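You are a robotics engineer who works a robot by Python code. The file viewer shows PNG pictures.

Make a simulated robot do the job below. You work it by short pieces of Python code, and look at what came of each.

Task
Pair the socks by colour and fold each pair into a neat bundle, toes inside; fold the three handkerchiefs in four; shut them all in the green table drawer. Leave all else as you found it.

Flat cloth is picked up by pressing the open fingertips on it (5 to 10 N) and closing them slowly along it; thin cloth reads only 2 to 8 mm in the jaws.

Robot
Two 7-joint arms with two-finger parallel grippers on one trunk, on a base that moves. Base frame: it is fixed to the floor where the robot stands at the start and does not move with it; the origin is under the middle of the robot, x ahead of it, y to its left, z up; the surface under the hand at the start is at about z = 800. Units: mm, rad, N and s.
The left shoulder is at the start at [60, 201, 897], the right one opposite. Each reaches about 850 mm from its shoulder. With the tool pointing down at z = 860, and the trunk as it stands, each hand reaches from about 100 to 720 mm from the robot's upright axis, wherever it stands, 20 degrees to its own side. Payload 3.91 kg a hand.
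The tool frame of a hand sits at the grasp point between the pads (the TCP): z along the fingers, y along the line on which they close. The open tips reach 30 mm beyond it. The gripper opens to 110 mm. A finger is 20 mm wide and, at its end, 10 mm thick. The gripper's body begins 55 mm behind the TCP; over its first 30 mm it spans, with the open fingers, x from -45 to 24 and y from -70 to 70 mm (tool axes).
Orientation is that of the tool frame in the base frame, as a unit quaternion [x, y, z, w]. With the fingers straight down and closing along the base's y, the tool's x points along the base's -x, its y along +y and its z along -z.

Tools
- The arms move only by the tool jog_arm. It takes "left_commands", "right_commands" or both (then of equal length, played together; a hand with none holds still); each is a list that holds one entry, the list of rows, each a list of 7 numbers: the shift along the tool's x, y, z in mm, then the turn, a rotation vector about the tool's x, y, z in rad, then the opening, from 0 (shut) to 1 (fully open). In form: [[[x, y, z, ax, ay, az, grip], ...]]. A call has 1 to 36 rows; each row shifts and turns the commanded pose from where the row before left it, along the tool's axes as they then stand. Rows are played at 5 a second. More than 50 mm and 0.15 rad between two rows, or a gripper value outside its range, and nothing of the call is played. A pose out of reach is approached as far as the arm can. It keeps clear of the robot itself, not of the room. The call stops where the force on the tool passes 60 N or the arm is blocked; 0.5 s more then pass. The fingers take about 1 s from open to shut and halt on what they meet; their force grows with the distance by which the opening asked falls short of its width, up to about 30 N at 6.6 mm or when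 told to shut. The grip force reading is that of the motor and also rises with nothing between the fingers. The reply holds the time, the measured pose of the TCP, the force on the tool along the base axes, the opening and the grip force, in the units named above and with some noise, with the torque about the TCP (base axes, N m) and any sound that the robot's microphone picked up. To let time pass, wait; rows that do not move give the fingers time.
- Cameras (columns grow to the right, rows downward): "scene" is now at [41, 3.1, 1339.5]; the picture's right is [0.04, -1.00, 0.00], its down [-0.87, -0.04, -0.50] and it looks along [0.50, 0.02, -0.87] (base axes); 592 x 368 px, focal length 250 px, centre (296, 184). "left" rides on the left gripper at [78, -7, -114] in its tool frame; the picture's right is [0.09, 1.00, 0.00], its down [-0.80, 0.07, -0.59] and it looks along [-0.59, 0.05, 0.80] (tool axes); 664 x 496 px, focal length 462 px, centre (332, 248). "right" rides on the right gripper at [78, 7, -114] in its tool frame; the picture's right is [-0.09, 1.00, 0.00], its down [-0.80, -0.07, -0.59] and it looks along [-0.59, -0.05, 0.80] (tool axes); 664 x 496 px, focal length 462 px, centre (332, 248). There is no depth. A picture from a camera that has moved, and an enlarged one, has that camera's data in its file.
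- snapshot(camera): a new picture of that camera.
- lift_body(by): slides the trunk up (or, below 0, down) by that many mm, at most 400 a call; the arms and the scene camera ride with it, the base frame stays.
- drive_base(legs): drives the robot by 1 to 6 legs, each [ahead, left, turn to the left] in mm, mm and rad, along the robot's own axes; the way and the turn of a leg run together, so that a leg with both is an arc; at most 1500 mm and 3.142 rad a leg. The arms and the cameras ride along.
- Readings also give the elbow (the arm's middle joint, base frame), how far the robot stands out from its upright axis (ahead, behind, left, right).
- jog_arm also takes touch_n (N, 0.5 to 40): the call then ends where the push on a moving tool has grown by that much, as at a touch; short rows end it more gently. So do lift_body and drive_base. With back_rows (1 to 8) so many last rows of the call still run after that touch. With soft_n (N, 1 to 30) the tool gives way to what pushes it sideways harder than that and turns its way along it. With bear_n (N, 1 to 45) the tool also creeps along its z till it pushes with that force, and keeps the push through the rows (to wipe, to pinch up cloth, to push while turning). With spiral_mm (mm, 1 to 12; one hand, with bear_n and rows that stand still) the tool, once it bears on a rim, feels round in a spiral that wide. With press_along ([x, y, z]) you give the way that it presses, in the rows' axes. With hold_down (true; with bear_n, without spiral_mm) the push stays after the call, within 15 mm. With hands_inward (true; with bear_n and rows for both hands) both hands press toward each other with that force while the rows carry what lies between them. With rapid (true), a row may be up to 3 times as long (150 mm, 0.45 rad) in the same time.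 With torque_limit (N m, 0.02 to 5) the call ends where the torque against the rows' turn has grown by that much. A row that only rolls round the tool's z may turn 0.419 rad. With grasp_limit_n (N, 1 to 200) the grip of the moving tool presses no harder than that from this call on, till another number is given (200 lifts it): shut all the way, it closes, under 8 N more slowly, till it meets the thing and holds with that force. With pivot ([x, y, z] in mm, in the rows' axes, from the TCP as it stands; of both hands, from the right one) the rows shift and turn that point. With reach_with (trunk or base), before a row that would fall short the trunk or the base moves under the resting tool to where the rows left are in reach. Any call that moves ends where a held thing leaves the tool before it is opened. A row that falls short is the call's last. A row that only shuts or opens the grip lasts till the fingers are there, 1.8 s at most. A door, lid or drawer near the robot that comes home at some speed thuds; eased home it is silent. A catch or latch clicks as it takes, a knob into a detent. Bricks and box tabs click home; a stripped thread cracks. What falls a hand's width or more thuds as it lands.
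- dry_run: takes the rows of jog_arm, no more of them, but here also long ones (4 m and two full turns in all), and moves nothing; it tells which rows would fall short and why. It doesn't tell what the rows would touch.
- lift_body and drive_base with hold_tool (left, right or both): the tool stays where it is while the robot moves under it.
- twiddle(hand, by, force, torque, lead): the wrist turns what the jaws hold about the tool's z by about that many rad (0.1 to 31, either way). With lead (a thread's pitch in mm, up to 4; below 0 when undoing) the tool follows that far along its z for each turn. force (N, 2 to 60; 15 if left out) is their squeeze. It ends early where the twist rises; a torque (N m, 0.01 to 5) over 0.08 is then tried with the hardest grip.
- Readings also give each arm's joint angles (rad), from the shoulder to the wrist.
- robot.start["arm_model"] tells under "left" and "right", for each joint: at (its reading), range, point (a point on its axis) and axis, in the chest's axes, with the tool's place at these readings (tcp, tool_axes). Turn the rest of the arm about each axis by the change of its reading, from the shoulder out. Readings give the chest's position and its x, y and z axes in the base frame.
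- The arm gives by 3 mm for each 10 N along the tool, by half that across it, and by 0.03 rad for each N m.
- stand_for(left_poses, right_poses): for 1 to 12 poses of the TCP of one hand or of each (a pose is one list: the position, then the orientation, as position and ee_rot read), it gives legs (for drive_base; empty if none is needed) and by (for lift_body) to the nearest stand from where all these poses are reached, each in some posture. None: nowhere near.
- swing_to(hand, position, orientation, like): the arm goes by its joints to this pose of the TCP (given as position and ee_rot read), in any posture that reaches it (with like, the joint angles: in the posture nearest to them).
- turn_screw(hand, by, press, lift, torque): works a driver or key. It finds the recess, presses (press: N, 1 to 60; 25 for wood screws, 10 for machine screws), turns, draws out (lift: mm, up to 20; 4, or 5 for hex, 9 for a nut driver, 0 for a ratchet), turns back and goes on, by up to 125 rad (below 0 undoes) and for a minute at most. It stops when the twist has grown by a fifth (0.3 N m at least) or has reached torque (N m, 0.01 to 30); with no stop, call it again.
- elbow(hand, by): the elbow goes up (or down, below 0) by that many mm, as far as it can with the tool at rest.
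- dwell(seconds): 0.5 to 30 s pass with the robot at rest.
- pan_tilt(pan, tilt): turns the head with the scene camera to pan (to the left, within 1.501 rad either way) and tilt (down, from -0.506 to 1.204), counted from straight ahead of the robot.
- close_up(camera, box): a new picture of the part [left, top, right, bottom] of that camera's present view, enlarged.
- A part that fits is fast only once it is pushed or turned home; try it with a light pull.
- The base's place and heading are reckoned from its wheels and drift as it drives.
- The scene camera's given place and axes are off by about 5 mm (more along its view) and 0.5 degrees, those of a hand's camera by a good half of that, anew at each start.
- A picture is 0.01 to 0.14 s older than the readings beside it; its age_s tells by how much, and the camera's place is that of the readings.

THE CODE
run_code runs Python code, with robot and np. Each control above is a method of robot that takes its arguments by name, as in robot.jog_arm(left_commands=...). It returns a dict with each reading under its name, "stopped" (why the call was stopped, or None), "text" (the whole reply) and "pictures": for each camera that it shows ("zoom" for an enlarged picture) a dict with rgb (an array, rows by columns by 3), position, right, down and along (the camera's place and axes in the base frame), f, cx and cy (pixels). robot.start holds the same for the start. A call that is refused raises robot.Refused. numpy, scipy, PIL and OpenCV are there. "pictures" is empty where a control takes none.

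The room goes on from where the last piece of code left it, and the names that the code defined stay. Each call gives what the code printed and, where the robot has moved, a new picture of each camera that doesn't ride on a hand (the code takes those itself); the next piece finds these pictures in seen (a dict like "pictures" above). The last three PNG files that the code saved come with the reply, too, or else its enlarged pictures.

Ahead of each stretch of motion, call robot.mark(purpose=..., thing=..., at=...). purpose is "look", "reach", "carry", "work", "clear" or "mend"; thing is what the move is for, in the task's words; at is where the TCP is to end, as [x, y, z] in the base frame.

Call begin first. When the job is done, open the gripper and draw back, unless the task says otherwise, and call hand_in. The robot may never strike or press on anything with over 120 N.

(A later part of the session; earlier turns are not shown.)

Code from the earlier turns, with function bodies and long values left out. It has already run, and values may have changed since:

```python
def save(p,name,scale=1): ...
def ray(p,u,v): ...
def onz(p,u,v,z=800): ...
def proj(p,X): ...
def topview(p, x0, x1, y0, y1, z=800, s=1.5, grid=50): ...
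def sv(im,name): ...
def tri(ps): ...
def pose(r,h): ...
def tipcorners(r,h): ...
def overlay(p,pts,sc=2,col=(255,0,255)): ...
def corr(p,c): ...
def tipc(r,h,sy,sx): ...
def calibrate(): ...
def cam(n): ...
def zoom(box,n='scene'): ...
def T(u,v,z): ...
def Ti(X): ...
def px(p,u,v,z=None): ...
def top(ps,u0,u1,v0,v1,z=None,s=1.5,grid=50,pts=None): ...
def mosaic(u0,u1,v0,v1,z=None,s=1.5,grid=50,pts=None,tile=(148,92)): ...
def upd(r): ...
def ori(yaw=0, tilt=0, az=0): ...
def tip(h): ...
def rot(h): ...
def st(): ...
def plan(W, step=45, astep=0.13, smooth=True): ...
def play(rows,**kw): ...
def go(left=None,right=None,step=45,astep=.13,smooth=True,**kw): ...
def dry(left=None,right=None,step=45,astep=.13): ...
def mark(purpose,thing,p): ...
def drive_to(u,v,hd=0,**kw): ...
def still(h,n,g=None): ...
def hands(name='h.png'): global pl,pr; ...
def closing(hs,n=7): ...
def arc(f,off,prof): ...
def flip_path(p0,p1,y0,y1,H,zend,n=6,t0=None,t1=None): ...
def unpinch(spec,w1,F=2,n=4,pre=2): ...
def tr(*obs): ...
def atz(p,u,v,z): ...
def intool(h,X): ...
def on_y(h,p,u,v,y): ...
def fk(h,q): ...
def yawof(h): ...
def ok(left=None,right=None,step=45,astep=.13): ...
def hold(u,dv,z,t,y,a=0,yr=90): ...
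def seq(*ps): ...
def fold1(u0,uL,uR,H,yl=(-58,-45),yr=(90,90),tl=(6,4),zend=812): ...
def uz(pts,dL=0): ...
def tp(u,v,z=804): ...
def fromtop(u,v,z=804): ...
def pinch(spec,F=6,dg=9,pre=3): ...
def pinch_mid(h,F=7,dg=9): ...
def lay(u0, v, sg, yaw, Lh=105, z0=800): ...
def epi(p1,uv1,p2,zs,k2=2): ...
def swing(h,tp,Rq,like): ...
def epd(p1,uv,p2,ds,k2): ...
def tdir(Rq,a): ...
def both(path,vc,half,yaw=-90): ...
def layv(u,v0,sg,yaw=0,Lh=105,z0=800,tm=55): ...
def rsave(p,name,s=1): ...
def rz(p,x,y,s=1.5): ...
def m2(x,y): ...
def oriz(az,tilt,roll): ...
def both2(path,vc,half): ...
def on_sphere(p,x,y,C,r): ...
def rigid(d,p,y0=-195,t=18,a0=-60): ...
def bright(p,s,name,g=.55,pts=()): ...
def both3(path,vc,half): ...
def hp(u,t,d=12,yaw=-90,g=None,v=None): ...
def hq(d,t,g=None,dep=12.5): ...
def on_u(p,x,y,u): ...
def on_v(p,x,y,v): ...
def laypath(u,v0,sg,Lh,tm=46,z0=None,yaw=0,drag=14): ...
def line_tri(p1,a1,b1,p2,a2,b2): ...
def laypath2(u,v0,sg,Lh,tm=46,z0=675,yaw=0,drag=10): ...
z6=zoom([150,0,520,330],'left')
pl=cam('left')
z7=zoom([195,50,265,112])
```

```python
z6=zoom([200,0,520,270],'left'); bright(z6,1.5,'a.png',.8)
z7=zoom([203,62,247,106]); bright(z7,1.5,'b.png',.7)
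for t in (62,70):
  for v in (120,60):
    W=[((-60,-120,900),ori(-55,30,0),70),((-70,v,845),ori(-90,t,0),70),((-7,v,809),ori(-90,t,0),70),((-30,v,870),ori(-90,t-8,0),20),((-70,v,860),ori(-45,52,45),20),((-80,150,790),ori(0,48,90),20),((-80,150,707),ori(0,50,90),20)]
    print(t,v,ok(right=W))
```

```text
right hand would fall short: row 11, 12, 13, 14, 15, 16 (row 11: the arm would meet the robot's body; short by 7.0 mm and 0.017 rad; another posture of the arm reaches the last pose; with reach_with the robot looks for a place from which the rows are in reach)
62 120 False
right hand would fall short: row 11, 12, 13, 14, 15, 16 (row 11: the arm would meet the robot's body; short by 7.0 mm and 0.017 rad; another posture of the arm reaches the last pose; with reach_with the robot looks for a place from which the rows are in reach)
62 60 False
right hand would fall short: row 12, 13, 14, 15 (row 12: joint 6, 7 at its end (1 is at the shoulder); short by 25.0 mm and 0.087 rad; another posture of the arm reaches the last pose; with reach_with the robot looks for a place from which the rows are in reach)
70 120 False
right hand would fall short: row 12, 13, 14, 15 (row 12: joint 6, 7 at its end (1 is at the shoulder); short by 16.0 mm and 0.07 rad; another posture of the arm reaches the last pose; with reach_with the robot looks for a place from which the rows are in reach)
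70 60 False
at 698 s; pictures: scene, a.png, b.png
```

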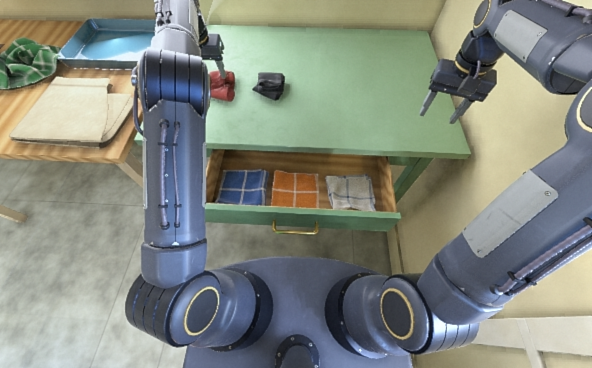

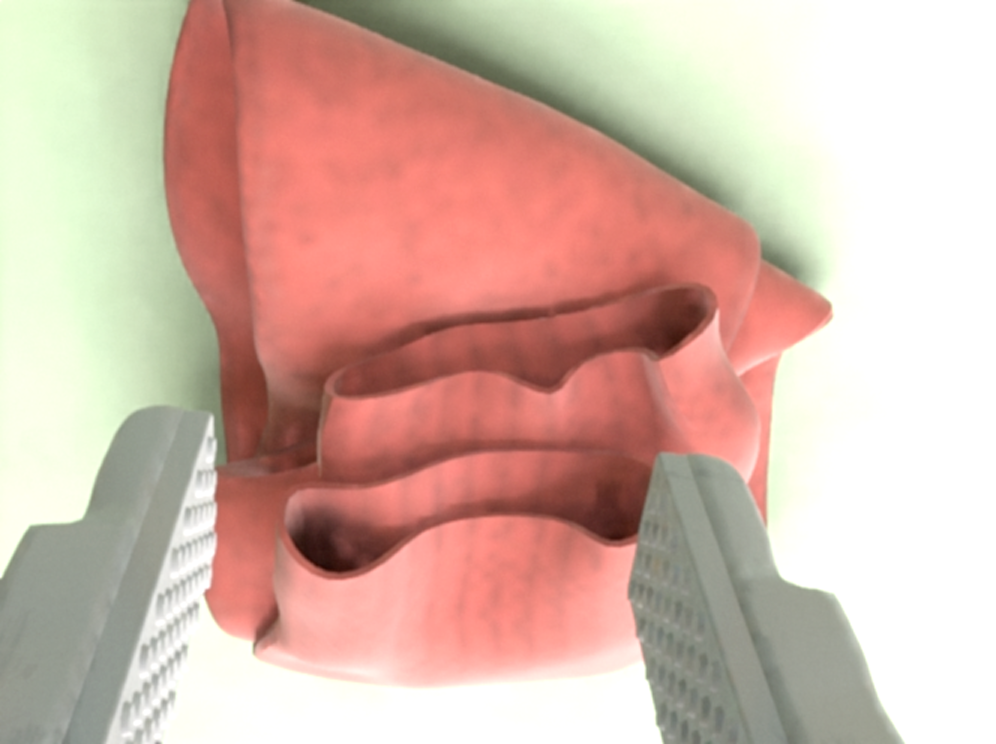

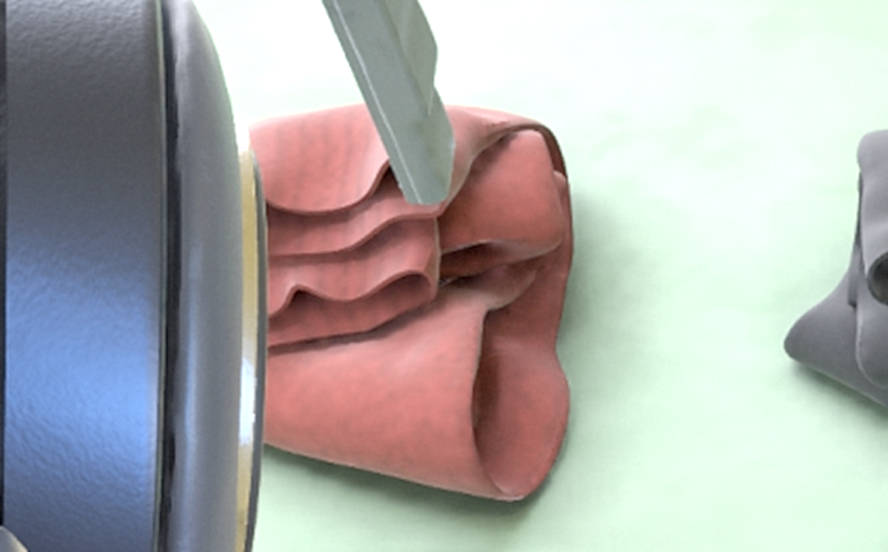

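```python
s=1.5
for n,a,b in [('cuff2 R',(432,280),(325,385)),('nearfold R',(520,498),(200,0)),('waist',(487,315),(258,345))]:
    print(n,tr((z7,a[0]/s,a[1]/s),(z6,b[0]/s,b[1]/s)))
import io,contextlib
def dr(left=None,right=None):
    f=io.StringIO()
    with contextlib.redirect_stdout(f): r=dry(left,right,45,.13)
    return r['text'][:150]
for az in (0,15,30):
  for t in (60,68):
    for v in (100,):
        y=-90+az
        W=[((-50,-130,905),ori(-20+(y+20)*.5,t*.5,az),70),((-38,v-12,870),ori(y,t-5,az),70),((-38,v-12,825),ori(y,t,az),70),((-7,v,809),ori(y,t,az),70),((-15,v,865),ori(y,t-6,az),20),((-60,v+20,865),ori(-40,52,50),20),((-80,150,790),ori(0,48,90),20),((-80,150,707),ori(0,50,90),20)]
        print(az,t,v,dr(right=W))
```

```text
cuff2 R (array([213.3, 254.1, 834. ]), [array([-0.1,  0.2]), array([-0.2,  0.3])])
nearfold R (array([170. , 231.4, 800.8]), [array([ 0.1, -0.1]), array([ 0.2, -0.2])])
waist (array([214.7, 242.4, 822.4]), [array([ 0.4, -0.6]), array([ 0.7, -0.9])])
0 60 100 right hand would fall short: row 12, 13, 14, 15 (row 12: the arm would meet the robot's body; short by 15.0 mm and 0.052 rad; another posture of the a
0 68 100 right hand would fall short: row 12, 13, 14 (row 12: joint 6, 7 at its end (1 is at the shoulder); short by 6.0 mm and 0.017 rad; another posture of t
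15 60 100 every row is in reach
15 68 100 every row is in reach
30 60 100 every row is in reach
30 68 100 every row is in reach
at 698 s; pictures: scene
```

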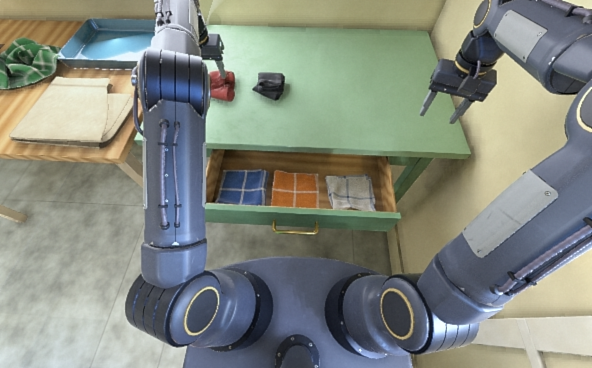

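```python
for n,a,b in [('cuff1 R',(440,212),(287,515)),('cuff1 dip',(325,212),(610,542)),('far R',(490,122),(256,650)),('cuff2 kink',(345,298),(553,386))]:
    print(n,tr((z7,a[0]/s,a[1]/s),(z6,b[0]/s,b[1]/s)))
sv(np.hstack([top([z6],140,300,200,360,z,3.5,10) for z in (803,840)]),'a.png')
z8=zoom([243,62,297,108]); bright(z8,1.5,'b.png',.6)
```

```text
cuff1 R (array([227.8, 250.5, 846.2]), [array([ 2.2, -5.5]), array([ 4.6, -8.1])])
cuff1 dip (array([282.4, 311.9, 795.1]), [array([-12. ,   9.7]), array([-16.7,  11. ])])
far R (array([264.1, 244.4, 845. ]), [array([ 0.4, -2.9]), array([ 1.2, -3.7])])
cuff2 kink (array([229.4, 290.5, 811. ]), [array([-9.8,  6.9]), array([-15.4,   9.5])])
at 698 s; pictures: a.png, b.png
```

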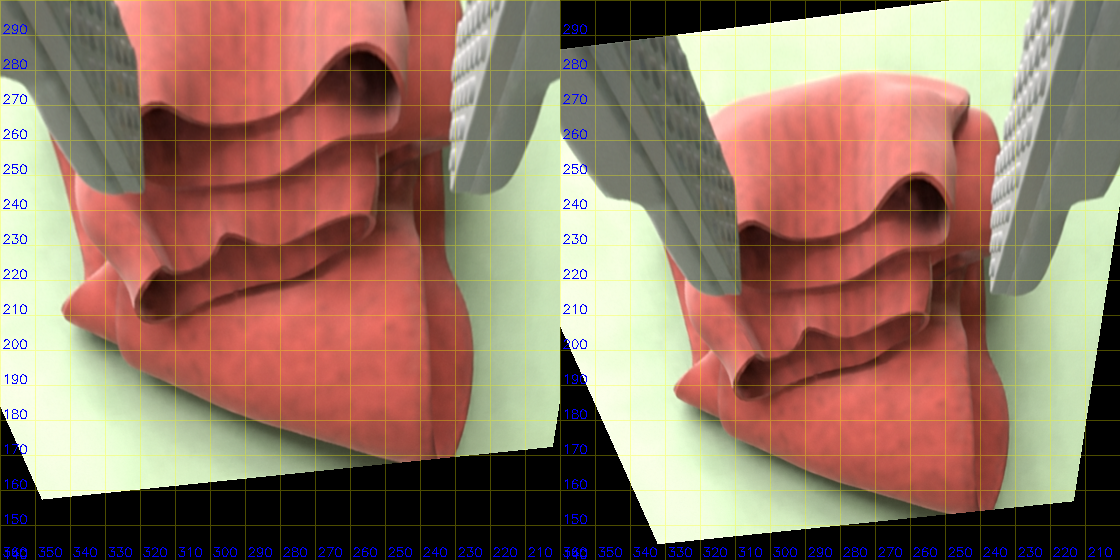

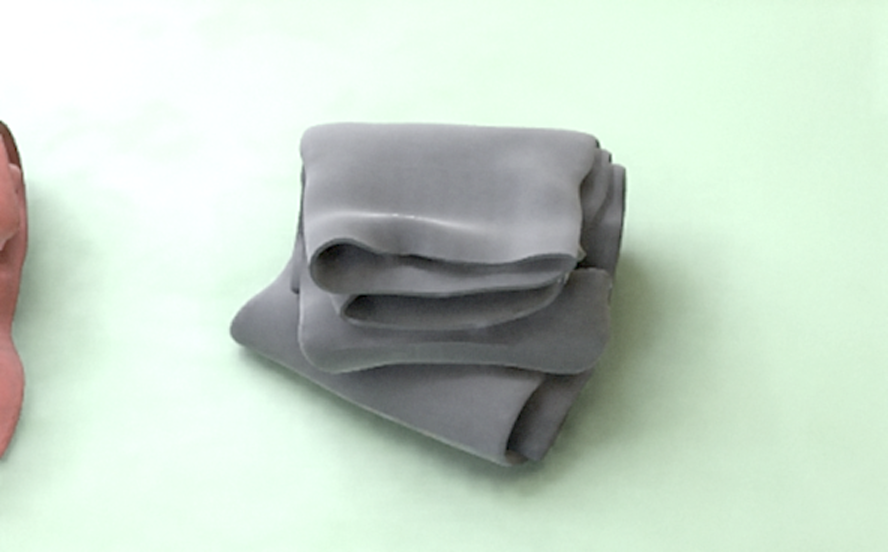

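```python
oL=ori(0,22,0)
WL=[((235,280,880),ori(0,19,0),36,3),((256,284,856),oL,32,4)]
WR=[((-45,-200,915),ori(-45,28,20),60),((-50,-60,890),ori(-68,55,20),66)]
WL2=[((249,284,838),oL,32,2),((244,284,827),oL,32,1)]
WS=[((243,284,815),oL,32),((150,250,815),oL,32),((60,165,815),ori(4,22,4),32),((16,120,815),ori(6,22,6),32)]
if ok(left=WL,right=WR) and ok(left=WL+WL2+WS):
    mark('mend','red socks',(243,284,818))
    go(left=WL,right=WR)
    go(left=WL2)
    go(left=[((242,284,806),oL,32,6)],touch_n=4)
st(); pl=cam('left'); bright(pl,1.5,'a.png',.9); z7=zoom([195,55,255,108]); bright(z7,1.5,'b.png',.8)
```

```text
STOP stopped in row 4 (left hand): the force on the tool changed by as much as was asked; the commanded pose now lies on the row's line, as far along as the tool got
left tip [244.3 284.  823.8] z [ 0.38 -0.   -0.93] w 32.4 gf 0.1 F [ 0.8 -0.4  4.9] elb [-142.  199. 1095.] q [-0.15  1.12 -0.79  0.69  0.48  1.03 -0.33]
right tip [-48.8 -60.6 889.4] z [ 0.77  0.28 -0.57] w 66.0 gf 0.1 F [ 1.4 -0.4 -1.1] elb [-422. -147. 1271.] q [-1.46  0.55 -1.15  2.38 -0.32 -0.34  1.96]
t 705.2 stopped stopped in row 4 (left hand): the force on the tool changed by as much as was asked; the commanded pose now lies on the row's line, as far along as the tool got out [760.0, 290.0, 350.0, 290.0] base [-502.  -13.    0.] chest z 939.6
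at 705 s; pictures: scene, a.png, b.png
```

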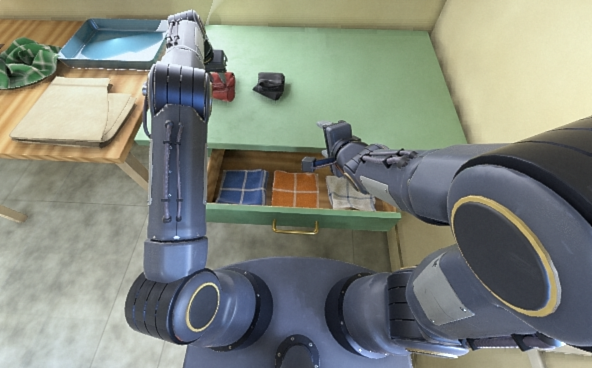

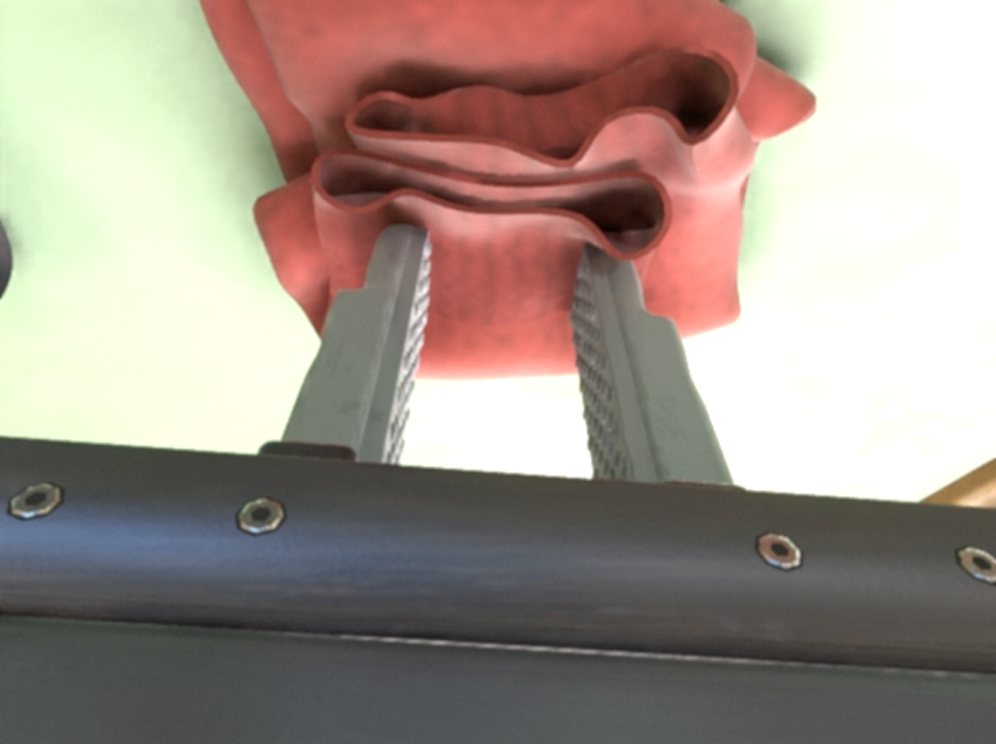

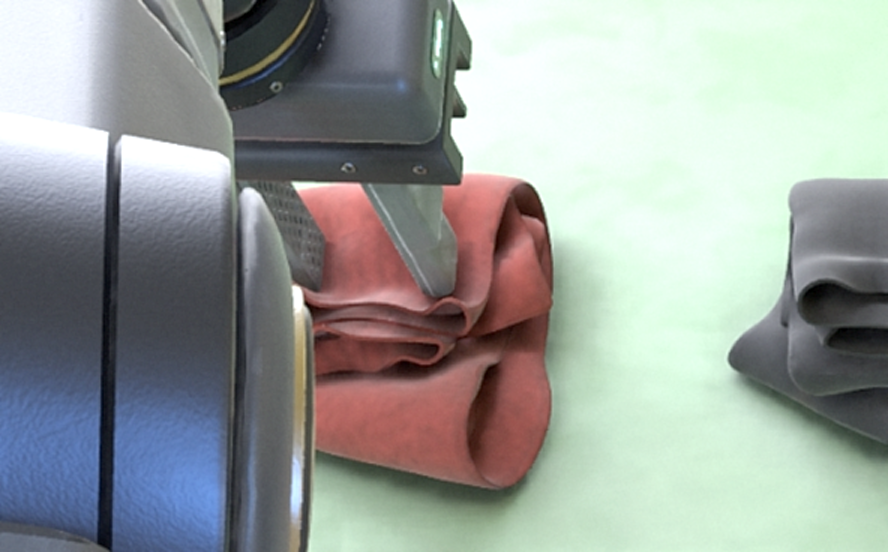

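```python
z=tip('left')[2]
WS=[((200,276,z),ori(-4,22,-4),32,3),((150,257,z),ori(-17,22,-17),32,4),((85,195,z),ori(-52,22,-52),32,7),((38,130,z),ori(-84,22,-84),32,6),((22,108,z),ori(-91,22,-91),32,3)]
if ok(left=WS):
    mark('carry','red socks',(8,100,z))
    go(left=WS,bear_n=5)
st(); pl=cam('left'); bright(pl,1.5,'a.png',.9); pr=cam('right'); bright(pr,1.5,'b.png',.9)
```

```text
left tip [ 22.2 112.4 828.7] z [-0.01 -0.37 -0.93] w 32.4 gf 0.2 F [0.6 0.2 1.5] elb [-242.  240. 1208.] q [-0.22  0.65 -0.24  1.49  0.21  1.03 -1.67]
right tip [-48.8 -60.6 889.6] z [ 0.77  0.28 -0.57] w 66.0 gf 0.0 F [ 1.3 -0.4 -1. ] elb [-422. -147. 1271.] q [-1.46  0.55 -1.15  2.38 -0.32 -0.34  1.96]
t 710.3 stopped None out [580.0, 290.0, 310.0, 290.0] base [-502.  -13.    0.] chest z 939.7
at 711 s; pictures: scene, a.png, b.png
```

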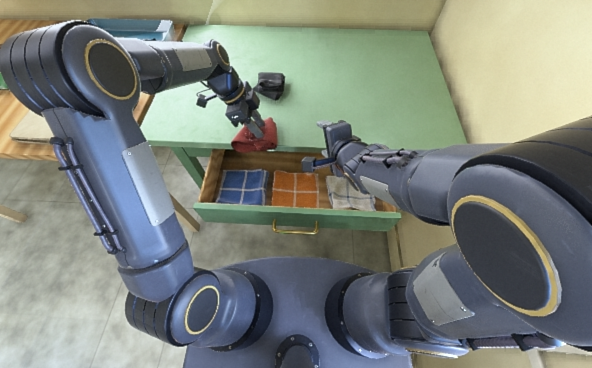

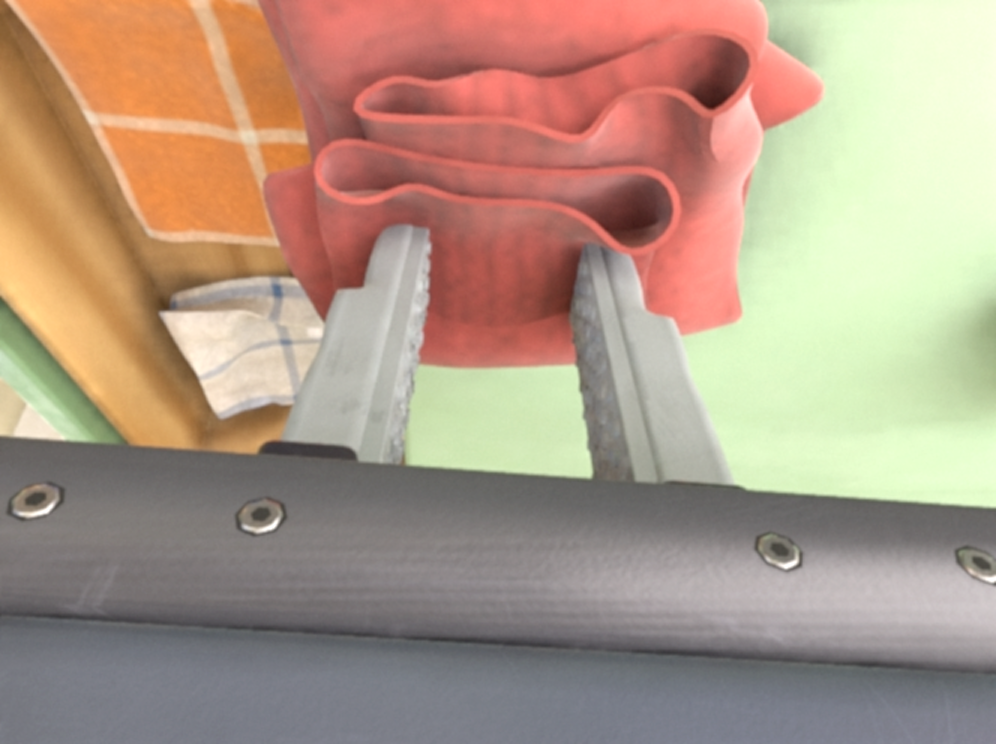

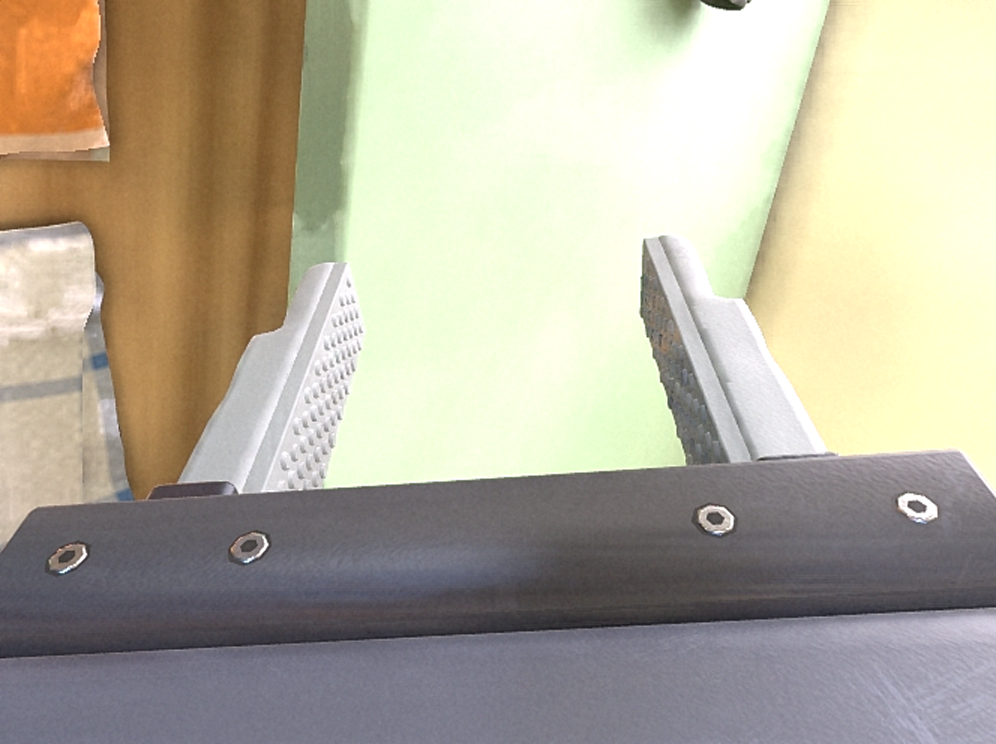

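```python
z7=zoom([220,105,290,160]); bright(z7,1.5,'a.png',.8)
sv(np.hstack([top([z7],-60,100,30,220,z,3,10) for z in (801,)]+[top([pl],-60,100,30,220,z,3,10) for z in (812,)]),'b.png')
```

```text
at 711 s; pictures: a.png, b.png
```

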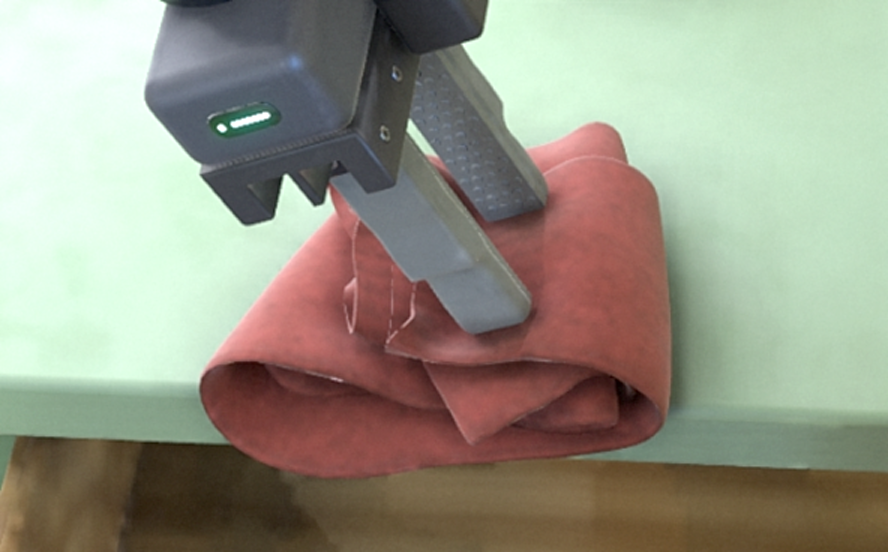

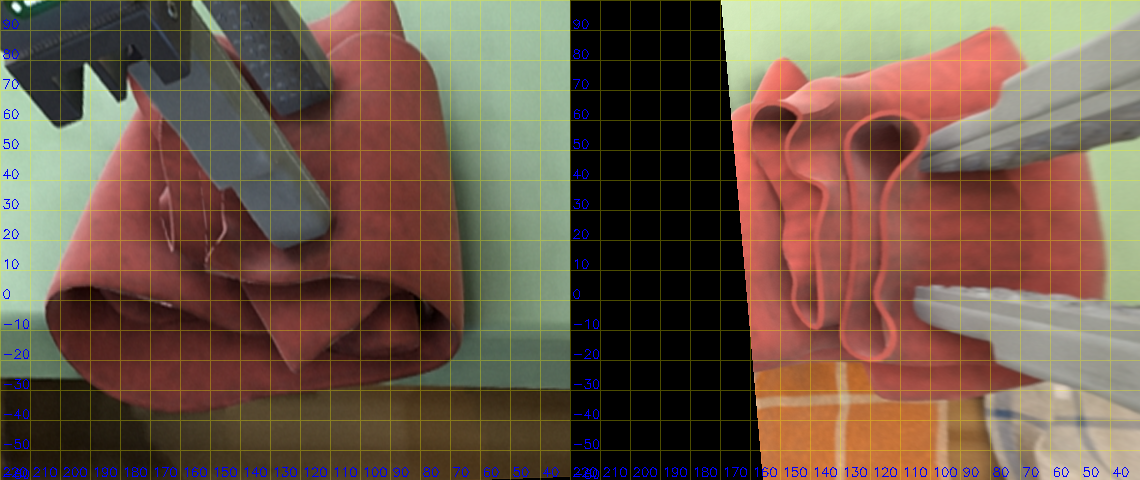

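```python
p=tip('left')
go(left=[(p+[0,-2,-5],None,None,2),(p+[-13,-2,-5],None,None,3)],bear_n=4)
print(tip('left'))
az=18; tl=68; y=-90+az
WL=[((12,122,868),ori(-88,22,-88),32,2),((60,135,905),ori(-60,20,-60),32),((150,125,905),ori(-15,20,-15),32),((195,112,890),ori(0,22,0),32,3)]
WR=[((-52,-50,888),ori(-69,56,20),68),((-58,10,875),ori(-70,60,19),70),((-62,75,850),ori(y,65,az),72),((-52,97,826),ori(y,tl,az),72)]
if ok(left=WL,right=WR+[]) :
    mark('reach','red socks',(-52,97,826))
    go(left=WL,right=WR)
st(); pr=cam('right'); bright(pr,1.5,'a.png',.9); z7=zoom([220,105,310,175]); bright(z7,1.5,'b.png',.8)
```

```text
[  9.62872009 110.82294208 825.1004    ]
left tip [195.2 110.6 890.1] z [ 0.37  0.   -0.93] w 32.4 gf 0.0 F [ 0.  -0.3  0.7] elb [-202.  119. 1166.] q [-0.54  0.98 -0.72  0.95  0.22  1.    0.04]
right tip [-52.3  97.1 825.7] z [ 0.88  0.29 -0.37] w 72.0 gf 0.1 F [ 1.3 -1.  -1.3] elb [-417.   19. 1184.] q [-1.49  1.11 -0.68  2.18  0.6  -0.69  1.77]
t 717.5 stopped None out [710.0, 290.0, 300.0, 290.0] base [-502.  -13.    0.] chest z 939.5
at 718 s; pictures: scene, a.png, b.png
```

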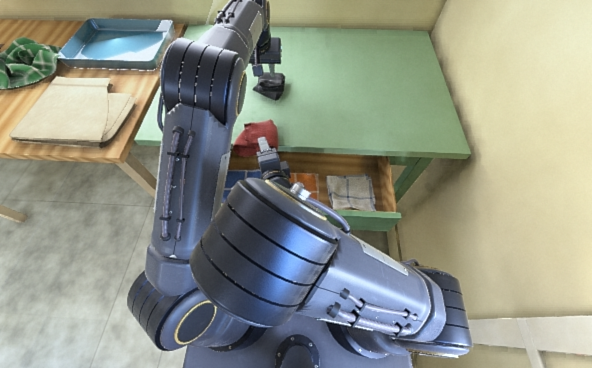

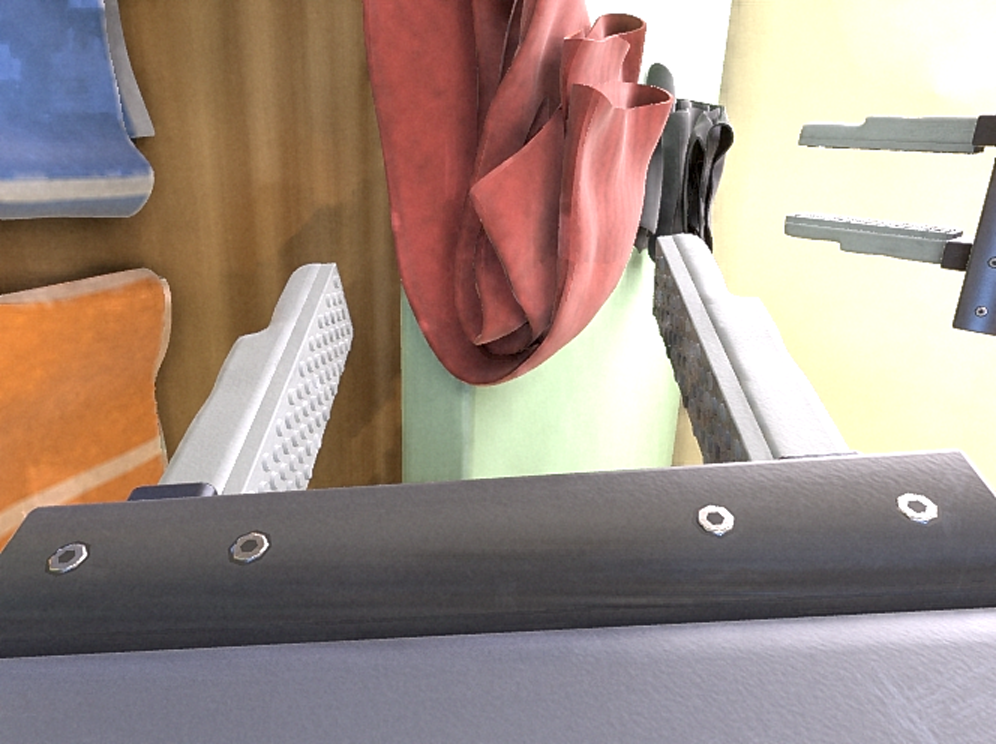

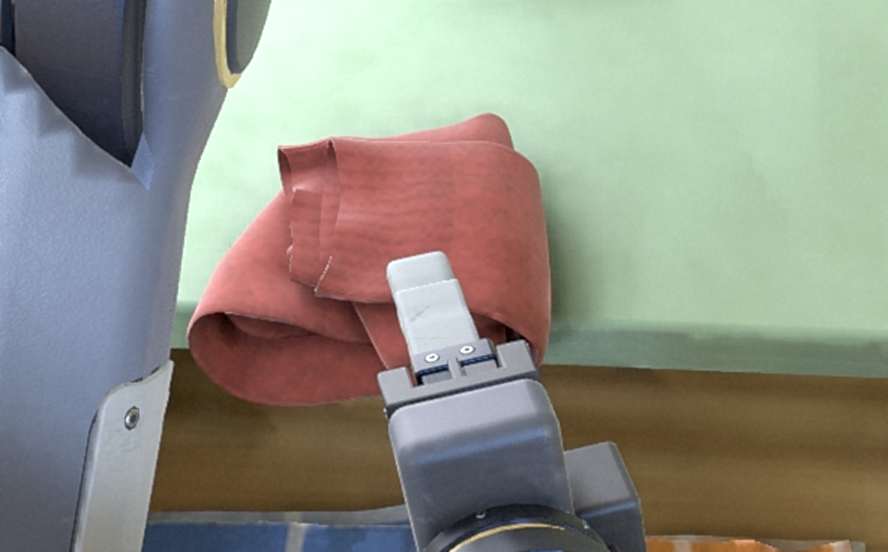

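```python
s=1.5
print(tr((z7,316/s,291/s),(pr,570/s,85/s)))
print('nearfold',tr((z7,545/s,350/s),(pr,480/s,385/s)))
for q in [(365,20),(383,190),(402,285),(440,360),(470,188),(570,200),(555,310)]:
    print(q,[np.round(on_u(pr,q[0]/s,q[1]/s,u)) for u in (-45,-38,-28)])
for q in [(402,400),(470,400),(470,470),(402,470)]:
    print('edge',q,[np.round(on_u(pr,q[0]/s,q[1]/s,u)) for u in (-8,-5)])
for q in [(270,405),(380,400),(440,305)]:
    print(q,[px(z7,q[0]/s,q[1]/s,z).round(0) for z in (790,800,825)])
```

```text
(array([-22.1, 143.3, 831.5]), [array([0.6, 0.1]), array([ 0.3, -0.9])])
nearfold (array([-29.9,  62.8, 811.8]), [array([-1.3, -1.2]), array([-1.4,  1.7])])
(365, 20) [array([-45., 155., 788.]), array([-38., 156., 784.]), array([-28., 158., 777.])]
(383, 190) [array([-45., 117., 792.]), array([-38., 116., 787.]), array([-28., 115., 781.])]
(402, 285) [array([-45.,  94., 796.]), array([-38.,  92., 792.]), array([-28.,  89., 787.])]
(440, 360) [array([-45.,  75., 807.]), array([-38.,  72., 804.]), array([-28.,  68., 799.])]
(470, 188) [array([-45., 119., 815.]), array([-38., 118., 812.]), array([-28., 118., 808.])]
(570, 200) [array([-45., 118., 840.]), array([-38., 117., 838.]), array([-28., 116., 835.])]
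(555, 310) [array([-45.,  92., 838.]), array([-38.,  90., 836.]), array([-28.,  88., 833.])]
edge (402, 400) [array([ -8.,  44., 774.]), array([ -5.,  43., 772.])]
edge (470, 400) [array([ -8.,  49., 800.]), array([ -5.,  48., 798.])]
edge (470, 470) [array([ -8.,  24., 800.]), array([ -5.,  22., 799.])]
edge (402, 470) [array([ -8.,  18., 774.]), array([ -5.,  16., 772.])]
(270, 405) [array([-43., 165., 790.]), array([-50., 162., 800.]), array([-68., 155., 825.])]
(380, 400) [array([-39., 124., 790.]), array([-46., 122., 800.]), array([-64., 117., 825.])]
(440, 305) [array([  6., 106., 790.]), array([ -2., 104., 800.]), array([-22., 100., 825.])]
at 718 s; pictures: none, as the robot has not moved
```

```python
o=ori(y,tl,az)
W=[((-47,104,815),o,84,2),((-8,120,811),o,84,3)]
if ok(right=W):
    mark('reach','red socks',(-8,120,811))
    go(right=W); pr0=cam('right'); bright(pr0,1.2,'c.png',.9)
    play({'right':still('right',1,0)},grasp_limit_n=18)
st(); pr=cam('right'); bright(pr,1.5,'a.png',.9); z7=zoom([220,105,310,175]); bright(z7,1.5,'b.png',.8)
```

```text
left tip [195.1 111.  889.9] z [ 0.37 -0.   -0.93] w 32.4 gf 0.1 F [-0.2 -0.1  0.9] elb [-202.  119. 1166.] q [-0.54  0.98 -0.72  0.95  0.22  1.    0.04]
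right tip [ -7.2 120.  811.8] z [ 0.88  0.29 -0.37] w 15.2 gf 17.8 F [ 1.5 -1.4  2. ] elb [-384.   34. 1163.] q [-1.38  1.19 -0.68  2.01  0.57 -0.64  1.76]
t 722.3 stopped None out [710.0, 290.0, 300.0, 290.0] base [-502.  -13.    0.] chest z 939.3
at 723 s; pictures: scene, c.png, a.png, b.png
```

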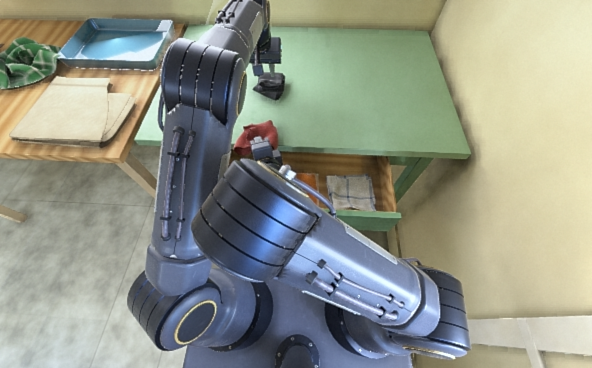

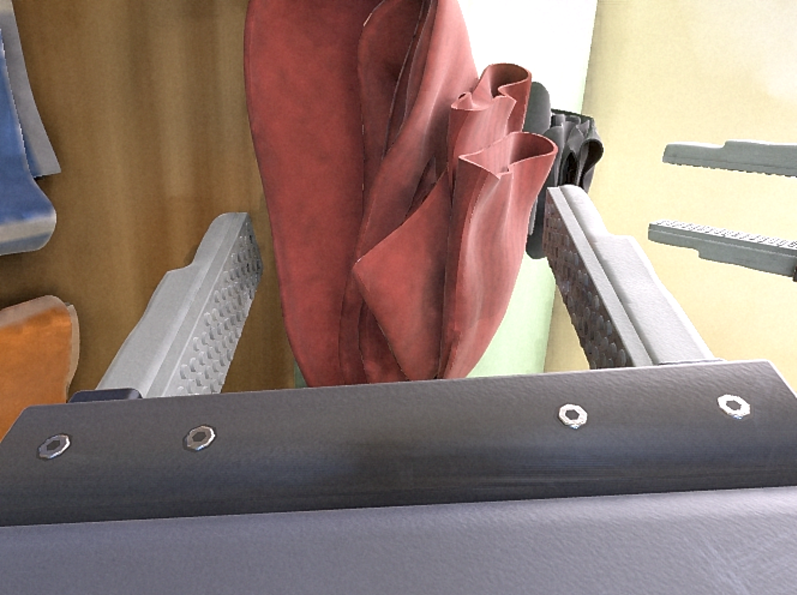

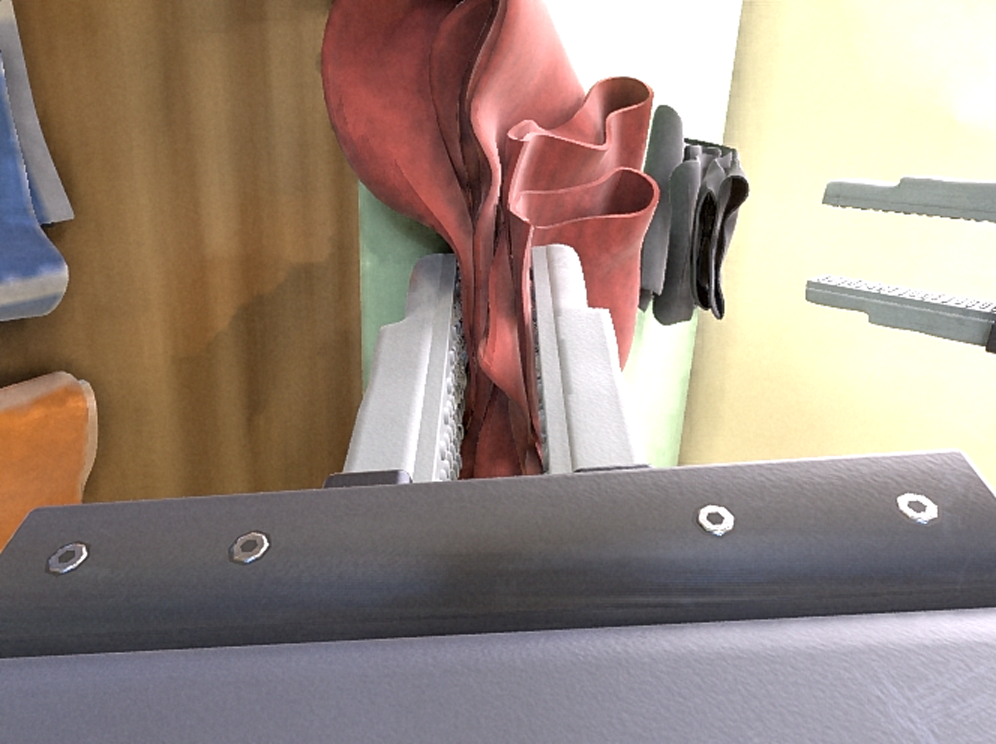

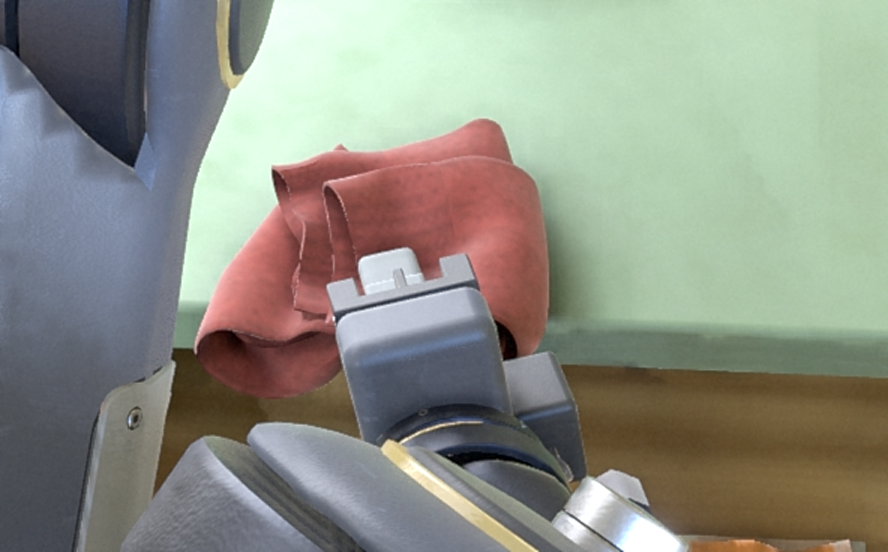

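```python
W=[((-10,120,835),ori(y,67,az),None,2),((-22,121,872),ori(y+6,64,az+6),None,2),((-58,130,880),ori(-35,58,55),None,4),((-82,150,850),ori(3,54,93),None,4)]
W2=[((-83,160,790),ori(4,53,94),None,2),((-83,156,707),ori(4,50,94),None,3)]
if ok(right=W+W2):
    mark('carry','red socks',(-83,156,707))
    go(right=W)
st(); pr=cam('right'); bright(pr,1.5,'a.png',.9); z7=zoom([200,110,310,215]); bright(z7,1.5,'b.png',.8)
```

```text
left tip [194.6 110.7 889.7] z [ 0.37 -0.   -0.93] w 32.4 gf 0.0 F [-0.1 -0.1  0.8] elb [-203.  119. 1168.] q [-0.54  0.97 -0.72  0.96  0.22  1.    0.04]
right tip [-82.1 149.6 849.4] z [-0.04  0.81 -0.59] w 14.8 gf 16.5 F [-0.2 -0.8 -1.8] elb [-227. -211. 1201.] q [-0.4   0.76  0.07  1.79 -2.14 -0.6   2.7 ]
t 728.7 stopped None out [710.0, 290.0, 300.0, 290.0] base [-502.  -13.    0.] chest z 939.7
at 729 s; pictures: scene, a.png, b.png
```

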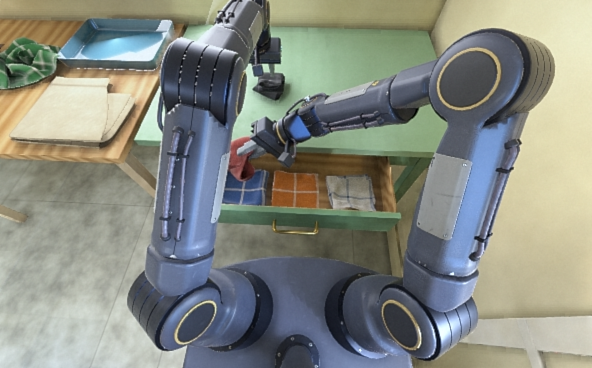

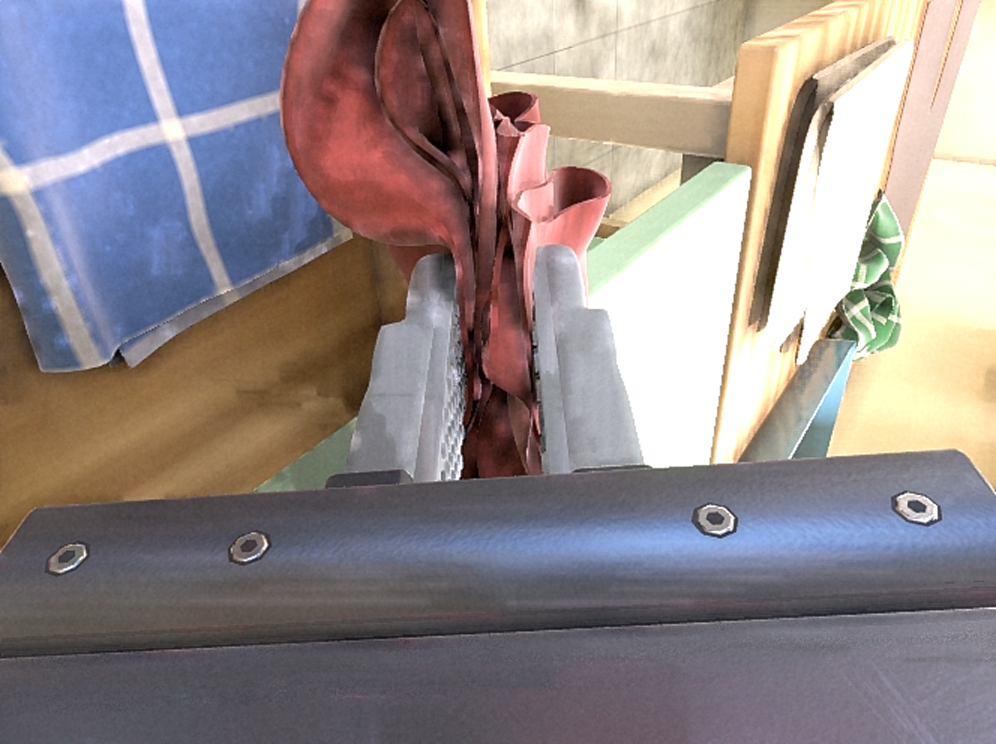

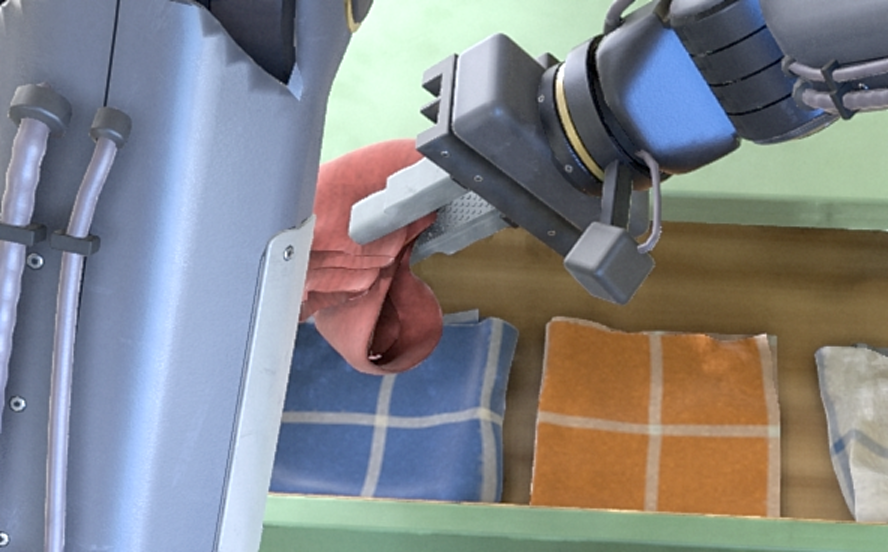

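```python
W2=[((-83,168,800),ori(4,54,94),None,2),((-83,174,745),ori(4,53,94),None,2),((-83,166,722),ori(4,52,94),None,2),((-83,161,708),ori(4,51,94),None,2)]
Wb=[((-83,159,710),ori(4,51,94),38,3),((-80,128,728),ori(4,51,94),42,3),((-79,105,770),ori(2,48,92),44,2)]
if ok(right=W2+Wb):
    go(right=W2)
st(); pr=cam('right'); bright(pr,1.5,'a.png',.9); z7=zoom([200,135,310,215]); bright(z7,1.5,'b.png',.8)
```

```text
left tip [194.6 110.8 890. ] z [ 0.37 -0.   -0.93] w 32.4 gf 0.0 F [ 0.  -0.2  0.7] elb [-203.  120. 1167.] q [-0.54  0.97 -0.72  0.96  0.22  1.    0.04]
right tip [-83.4 161.3 707.7] z [-0.05  0.77 -0.63] w 14.8 gf 16.3 F [ 0.3 -0.8 -1.8] elb [-148. -195. 1105.] q [-0.24  1.11  0.19  1.72 -2.04 -0.4   2.35]
t 731.7 stopped None out [710.0, 290.0, 300.0, 290.0] base [-502.  -13.    0.] chest z 939.0
at 732 s; pictures: scene, a.png, b.png
```

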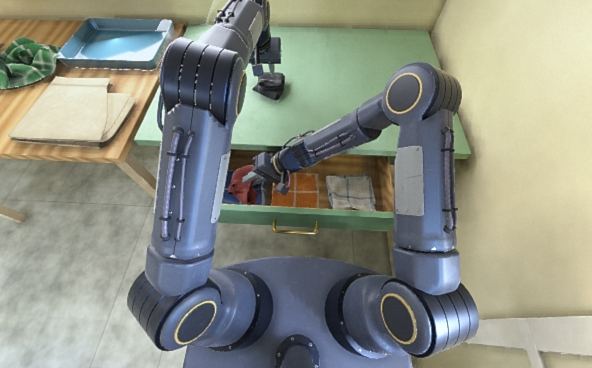

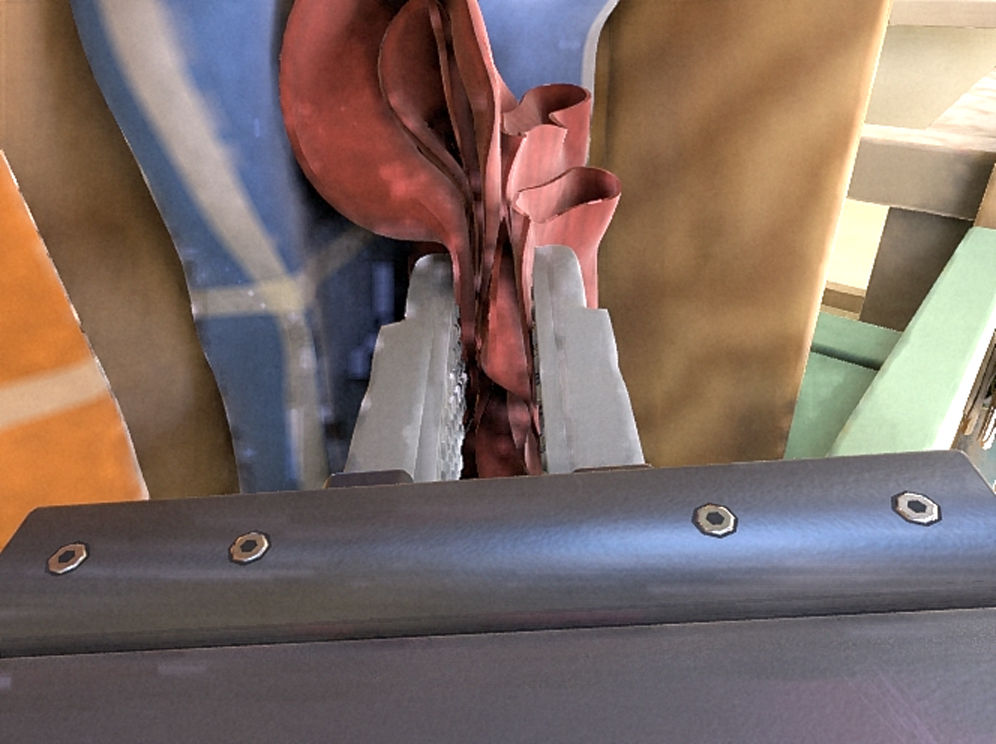

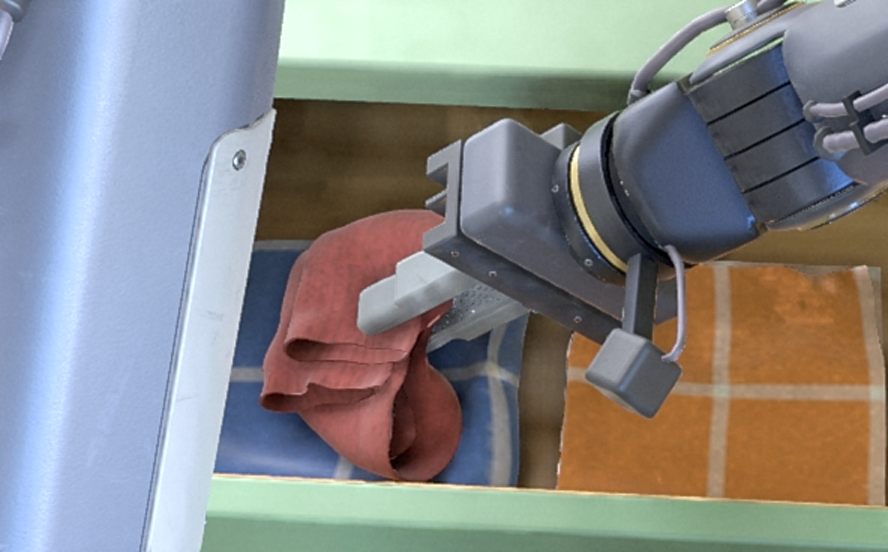

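```python
mark('clear','red socks',Wb[-1][0])
go(right=[((-83,155,704),ori(4,53,94),None,2)])
Wb=[((-83,153,706),ori(4,53,94),36,3),((-80,124,724),ori(4,52,94),42,3),((-79,100,765),ori(2,48,92),46,2)]
go(right=Wb)
st(); pr=cam('right'); bright(pr,1.5,'a.png',.9); z7=zoom([200,135,310,215]); bright(z7,1.5,'b.png',.8)
pl=cam('left'); bright(pl,1.5,'c.png',.6)
```

```text
left tip [194.7 110.8 889.4] z [ 0.37 -0.   -0.93] w 32.4 gf 0.1 F [ 0.  -0.4  0.8] elb [-202.  119. 1167.] q [-0.54  0.98 -0.72  0.96  0.22  1.    0.04]
right tip [-78.9  99.6 764.3] z [-0.02  0.74 -0.67] w 46.0 gf 0.1 F [ 0.4 -0.4 -1.5] elb [-195. -223. 1170.] q [-0.27  0.86  0.07  1.85 -2.15 -0.51  2.52]
t 735.2 stopped None out [710.0, 290.0, 300.0, 290.0] base [-502.  -13.    0.] chest z 939.3
at 735 s; pictures: scene, a.png, b.png, c.png
```

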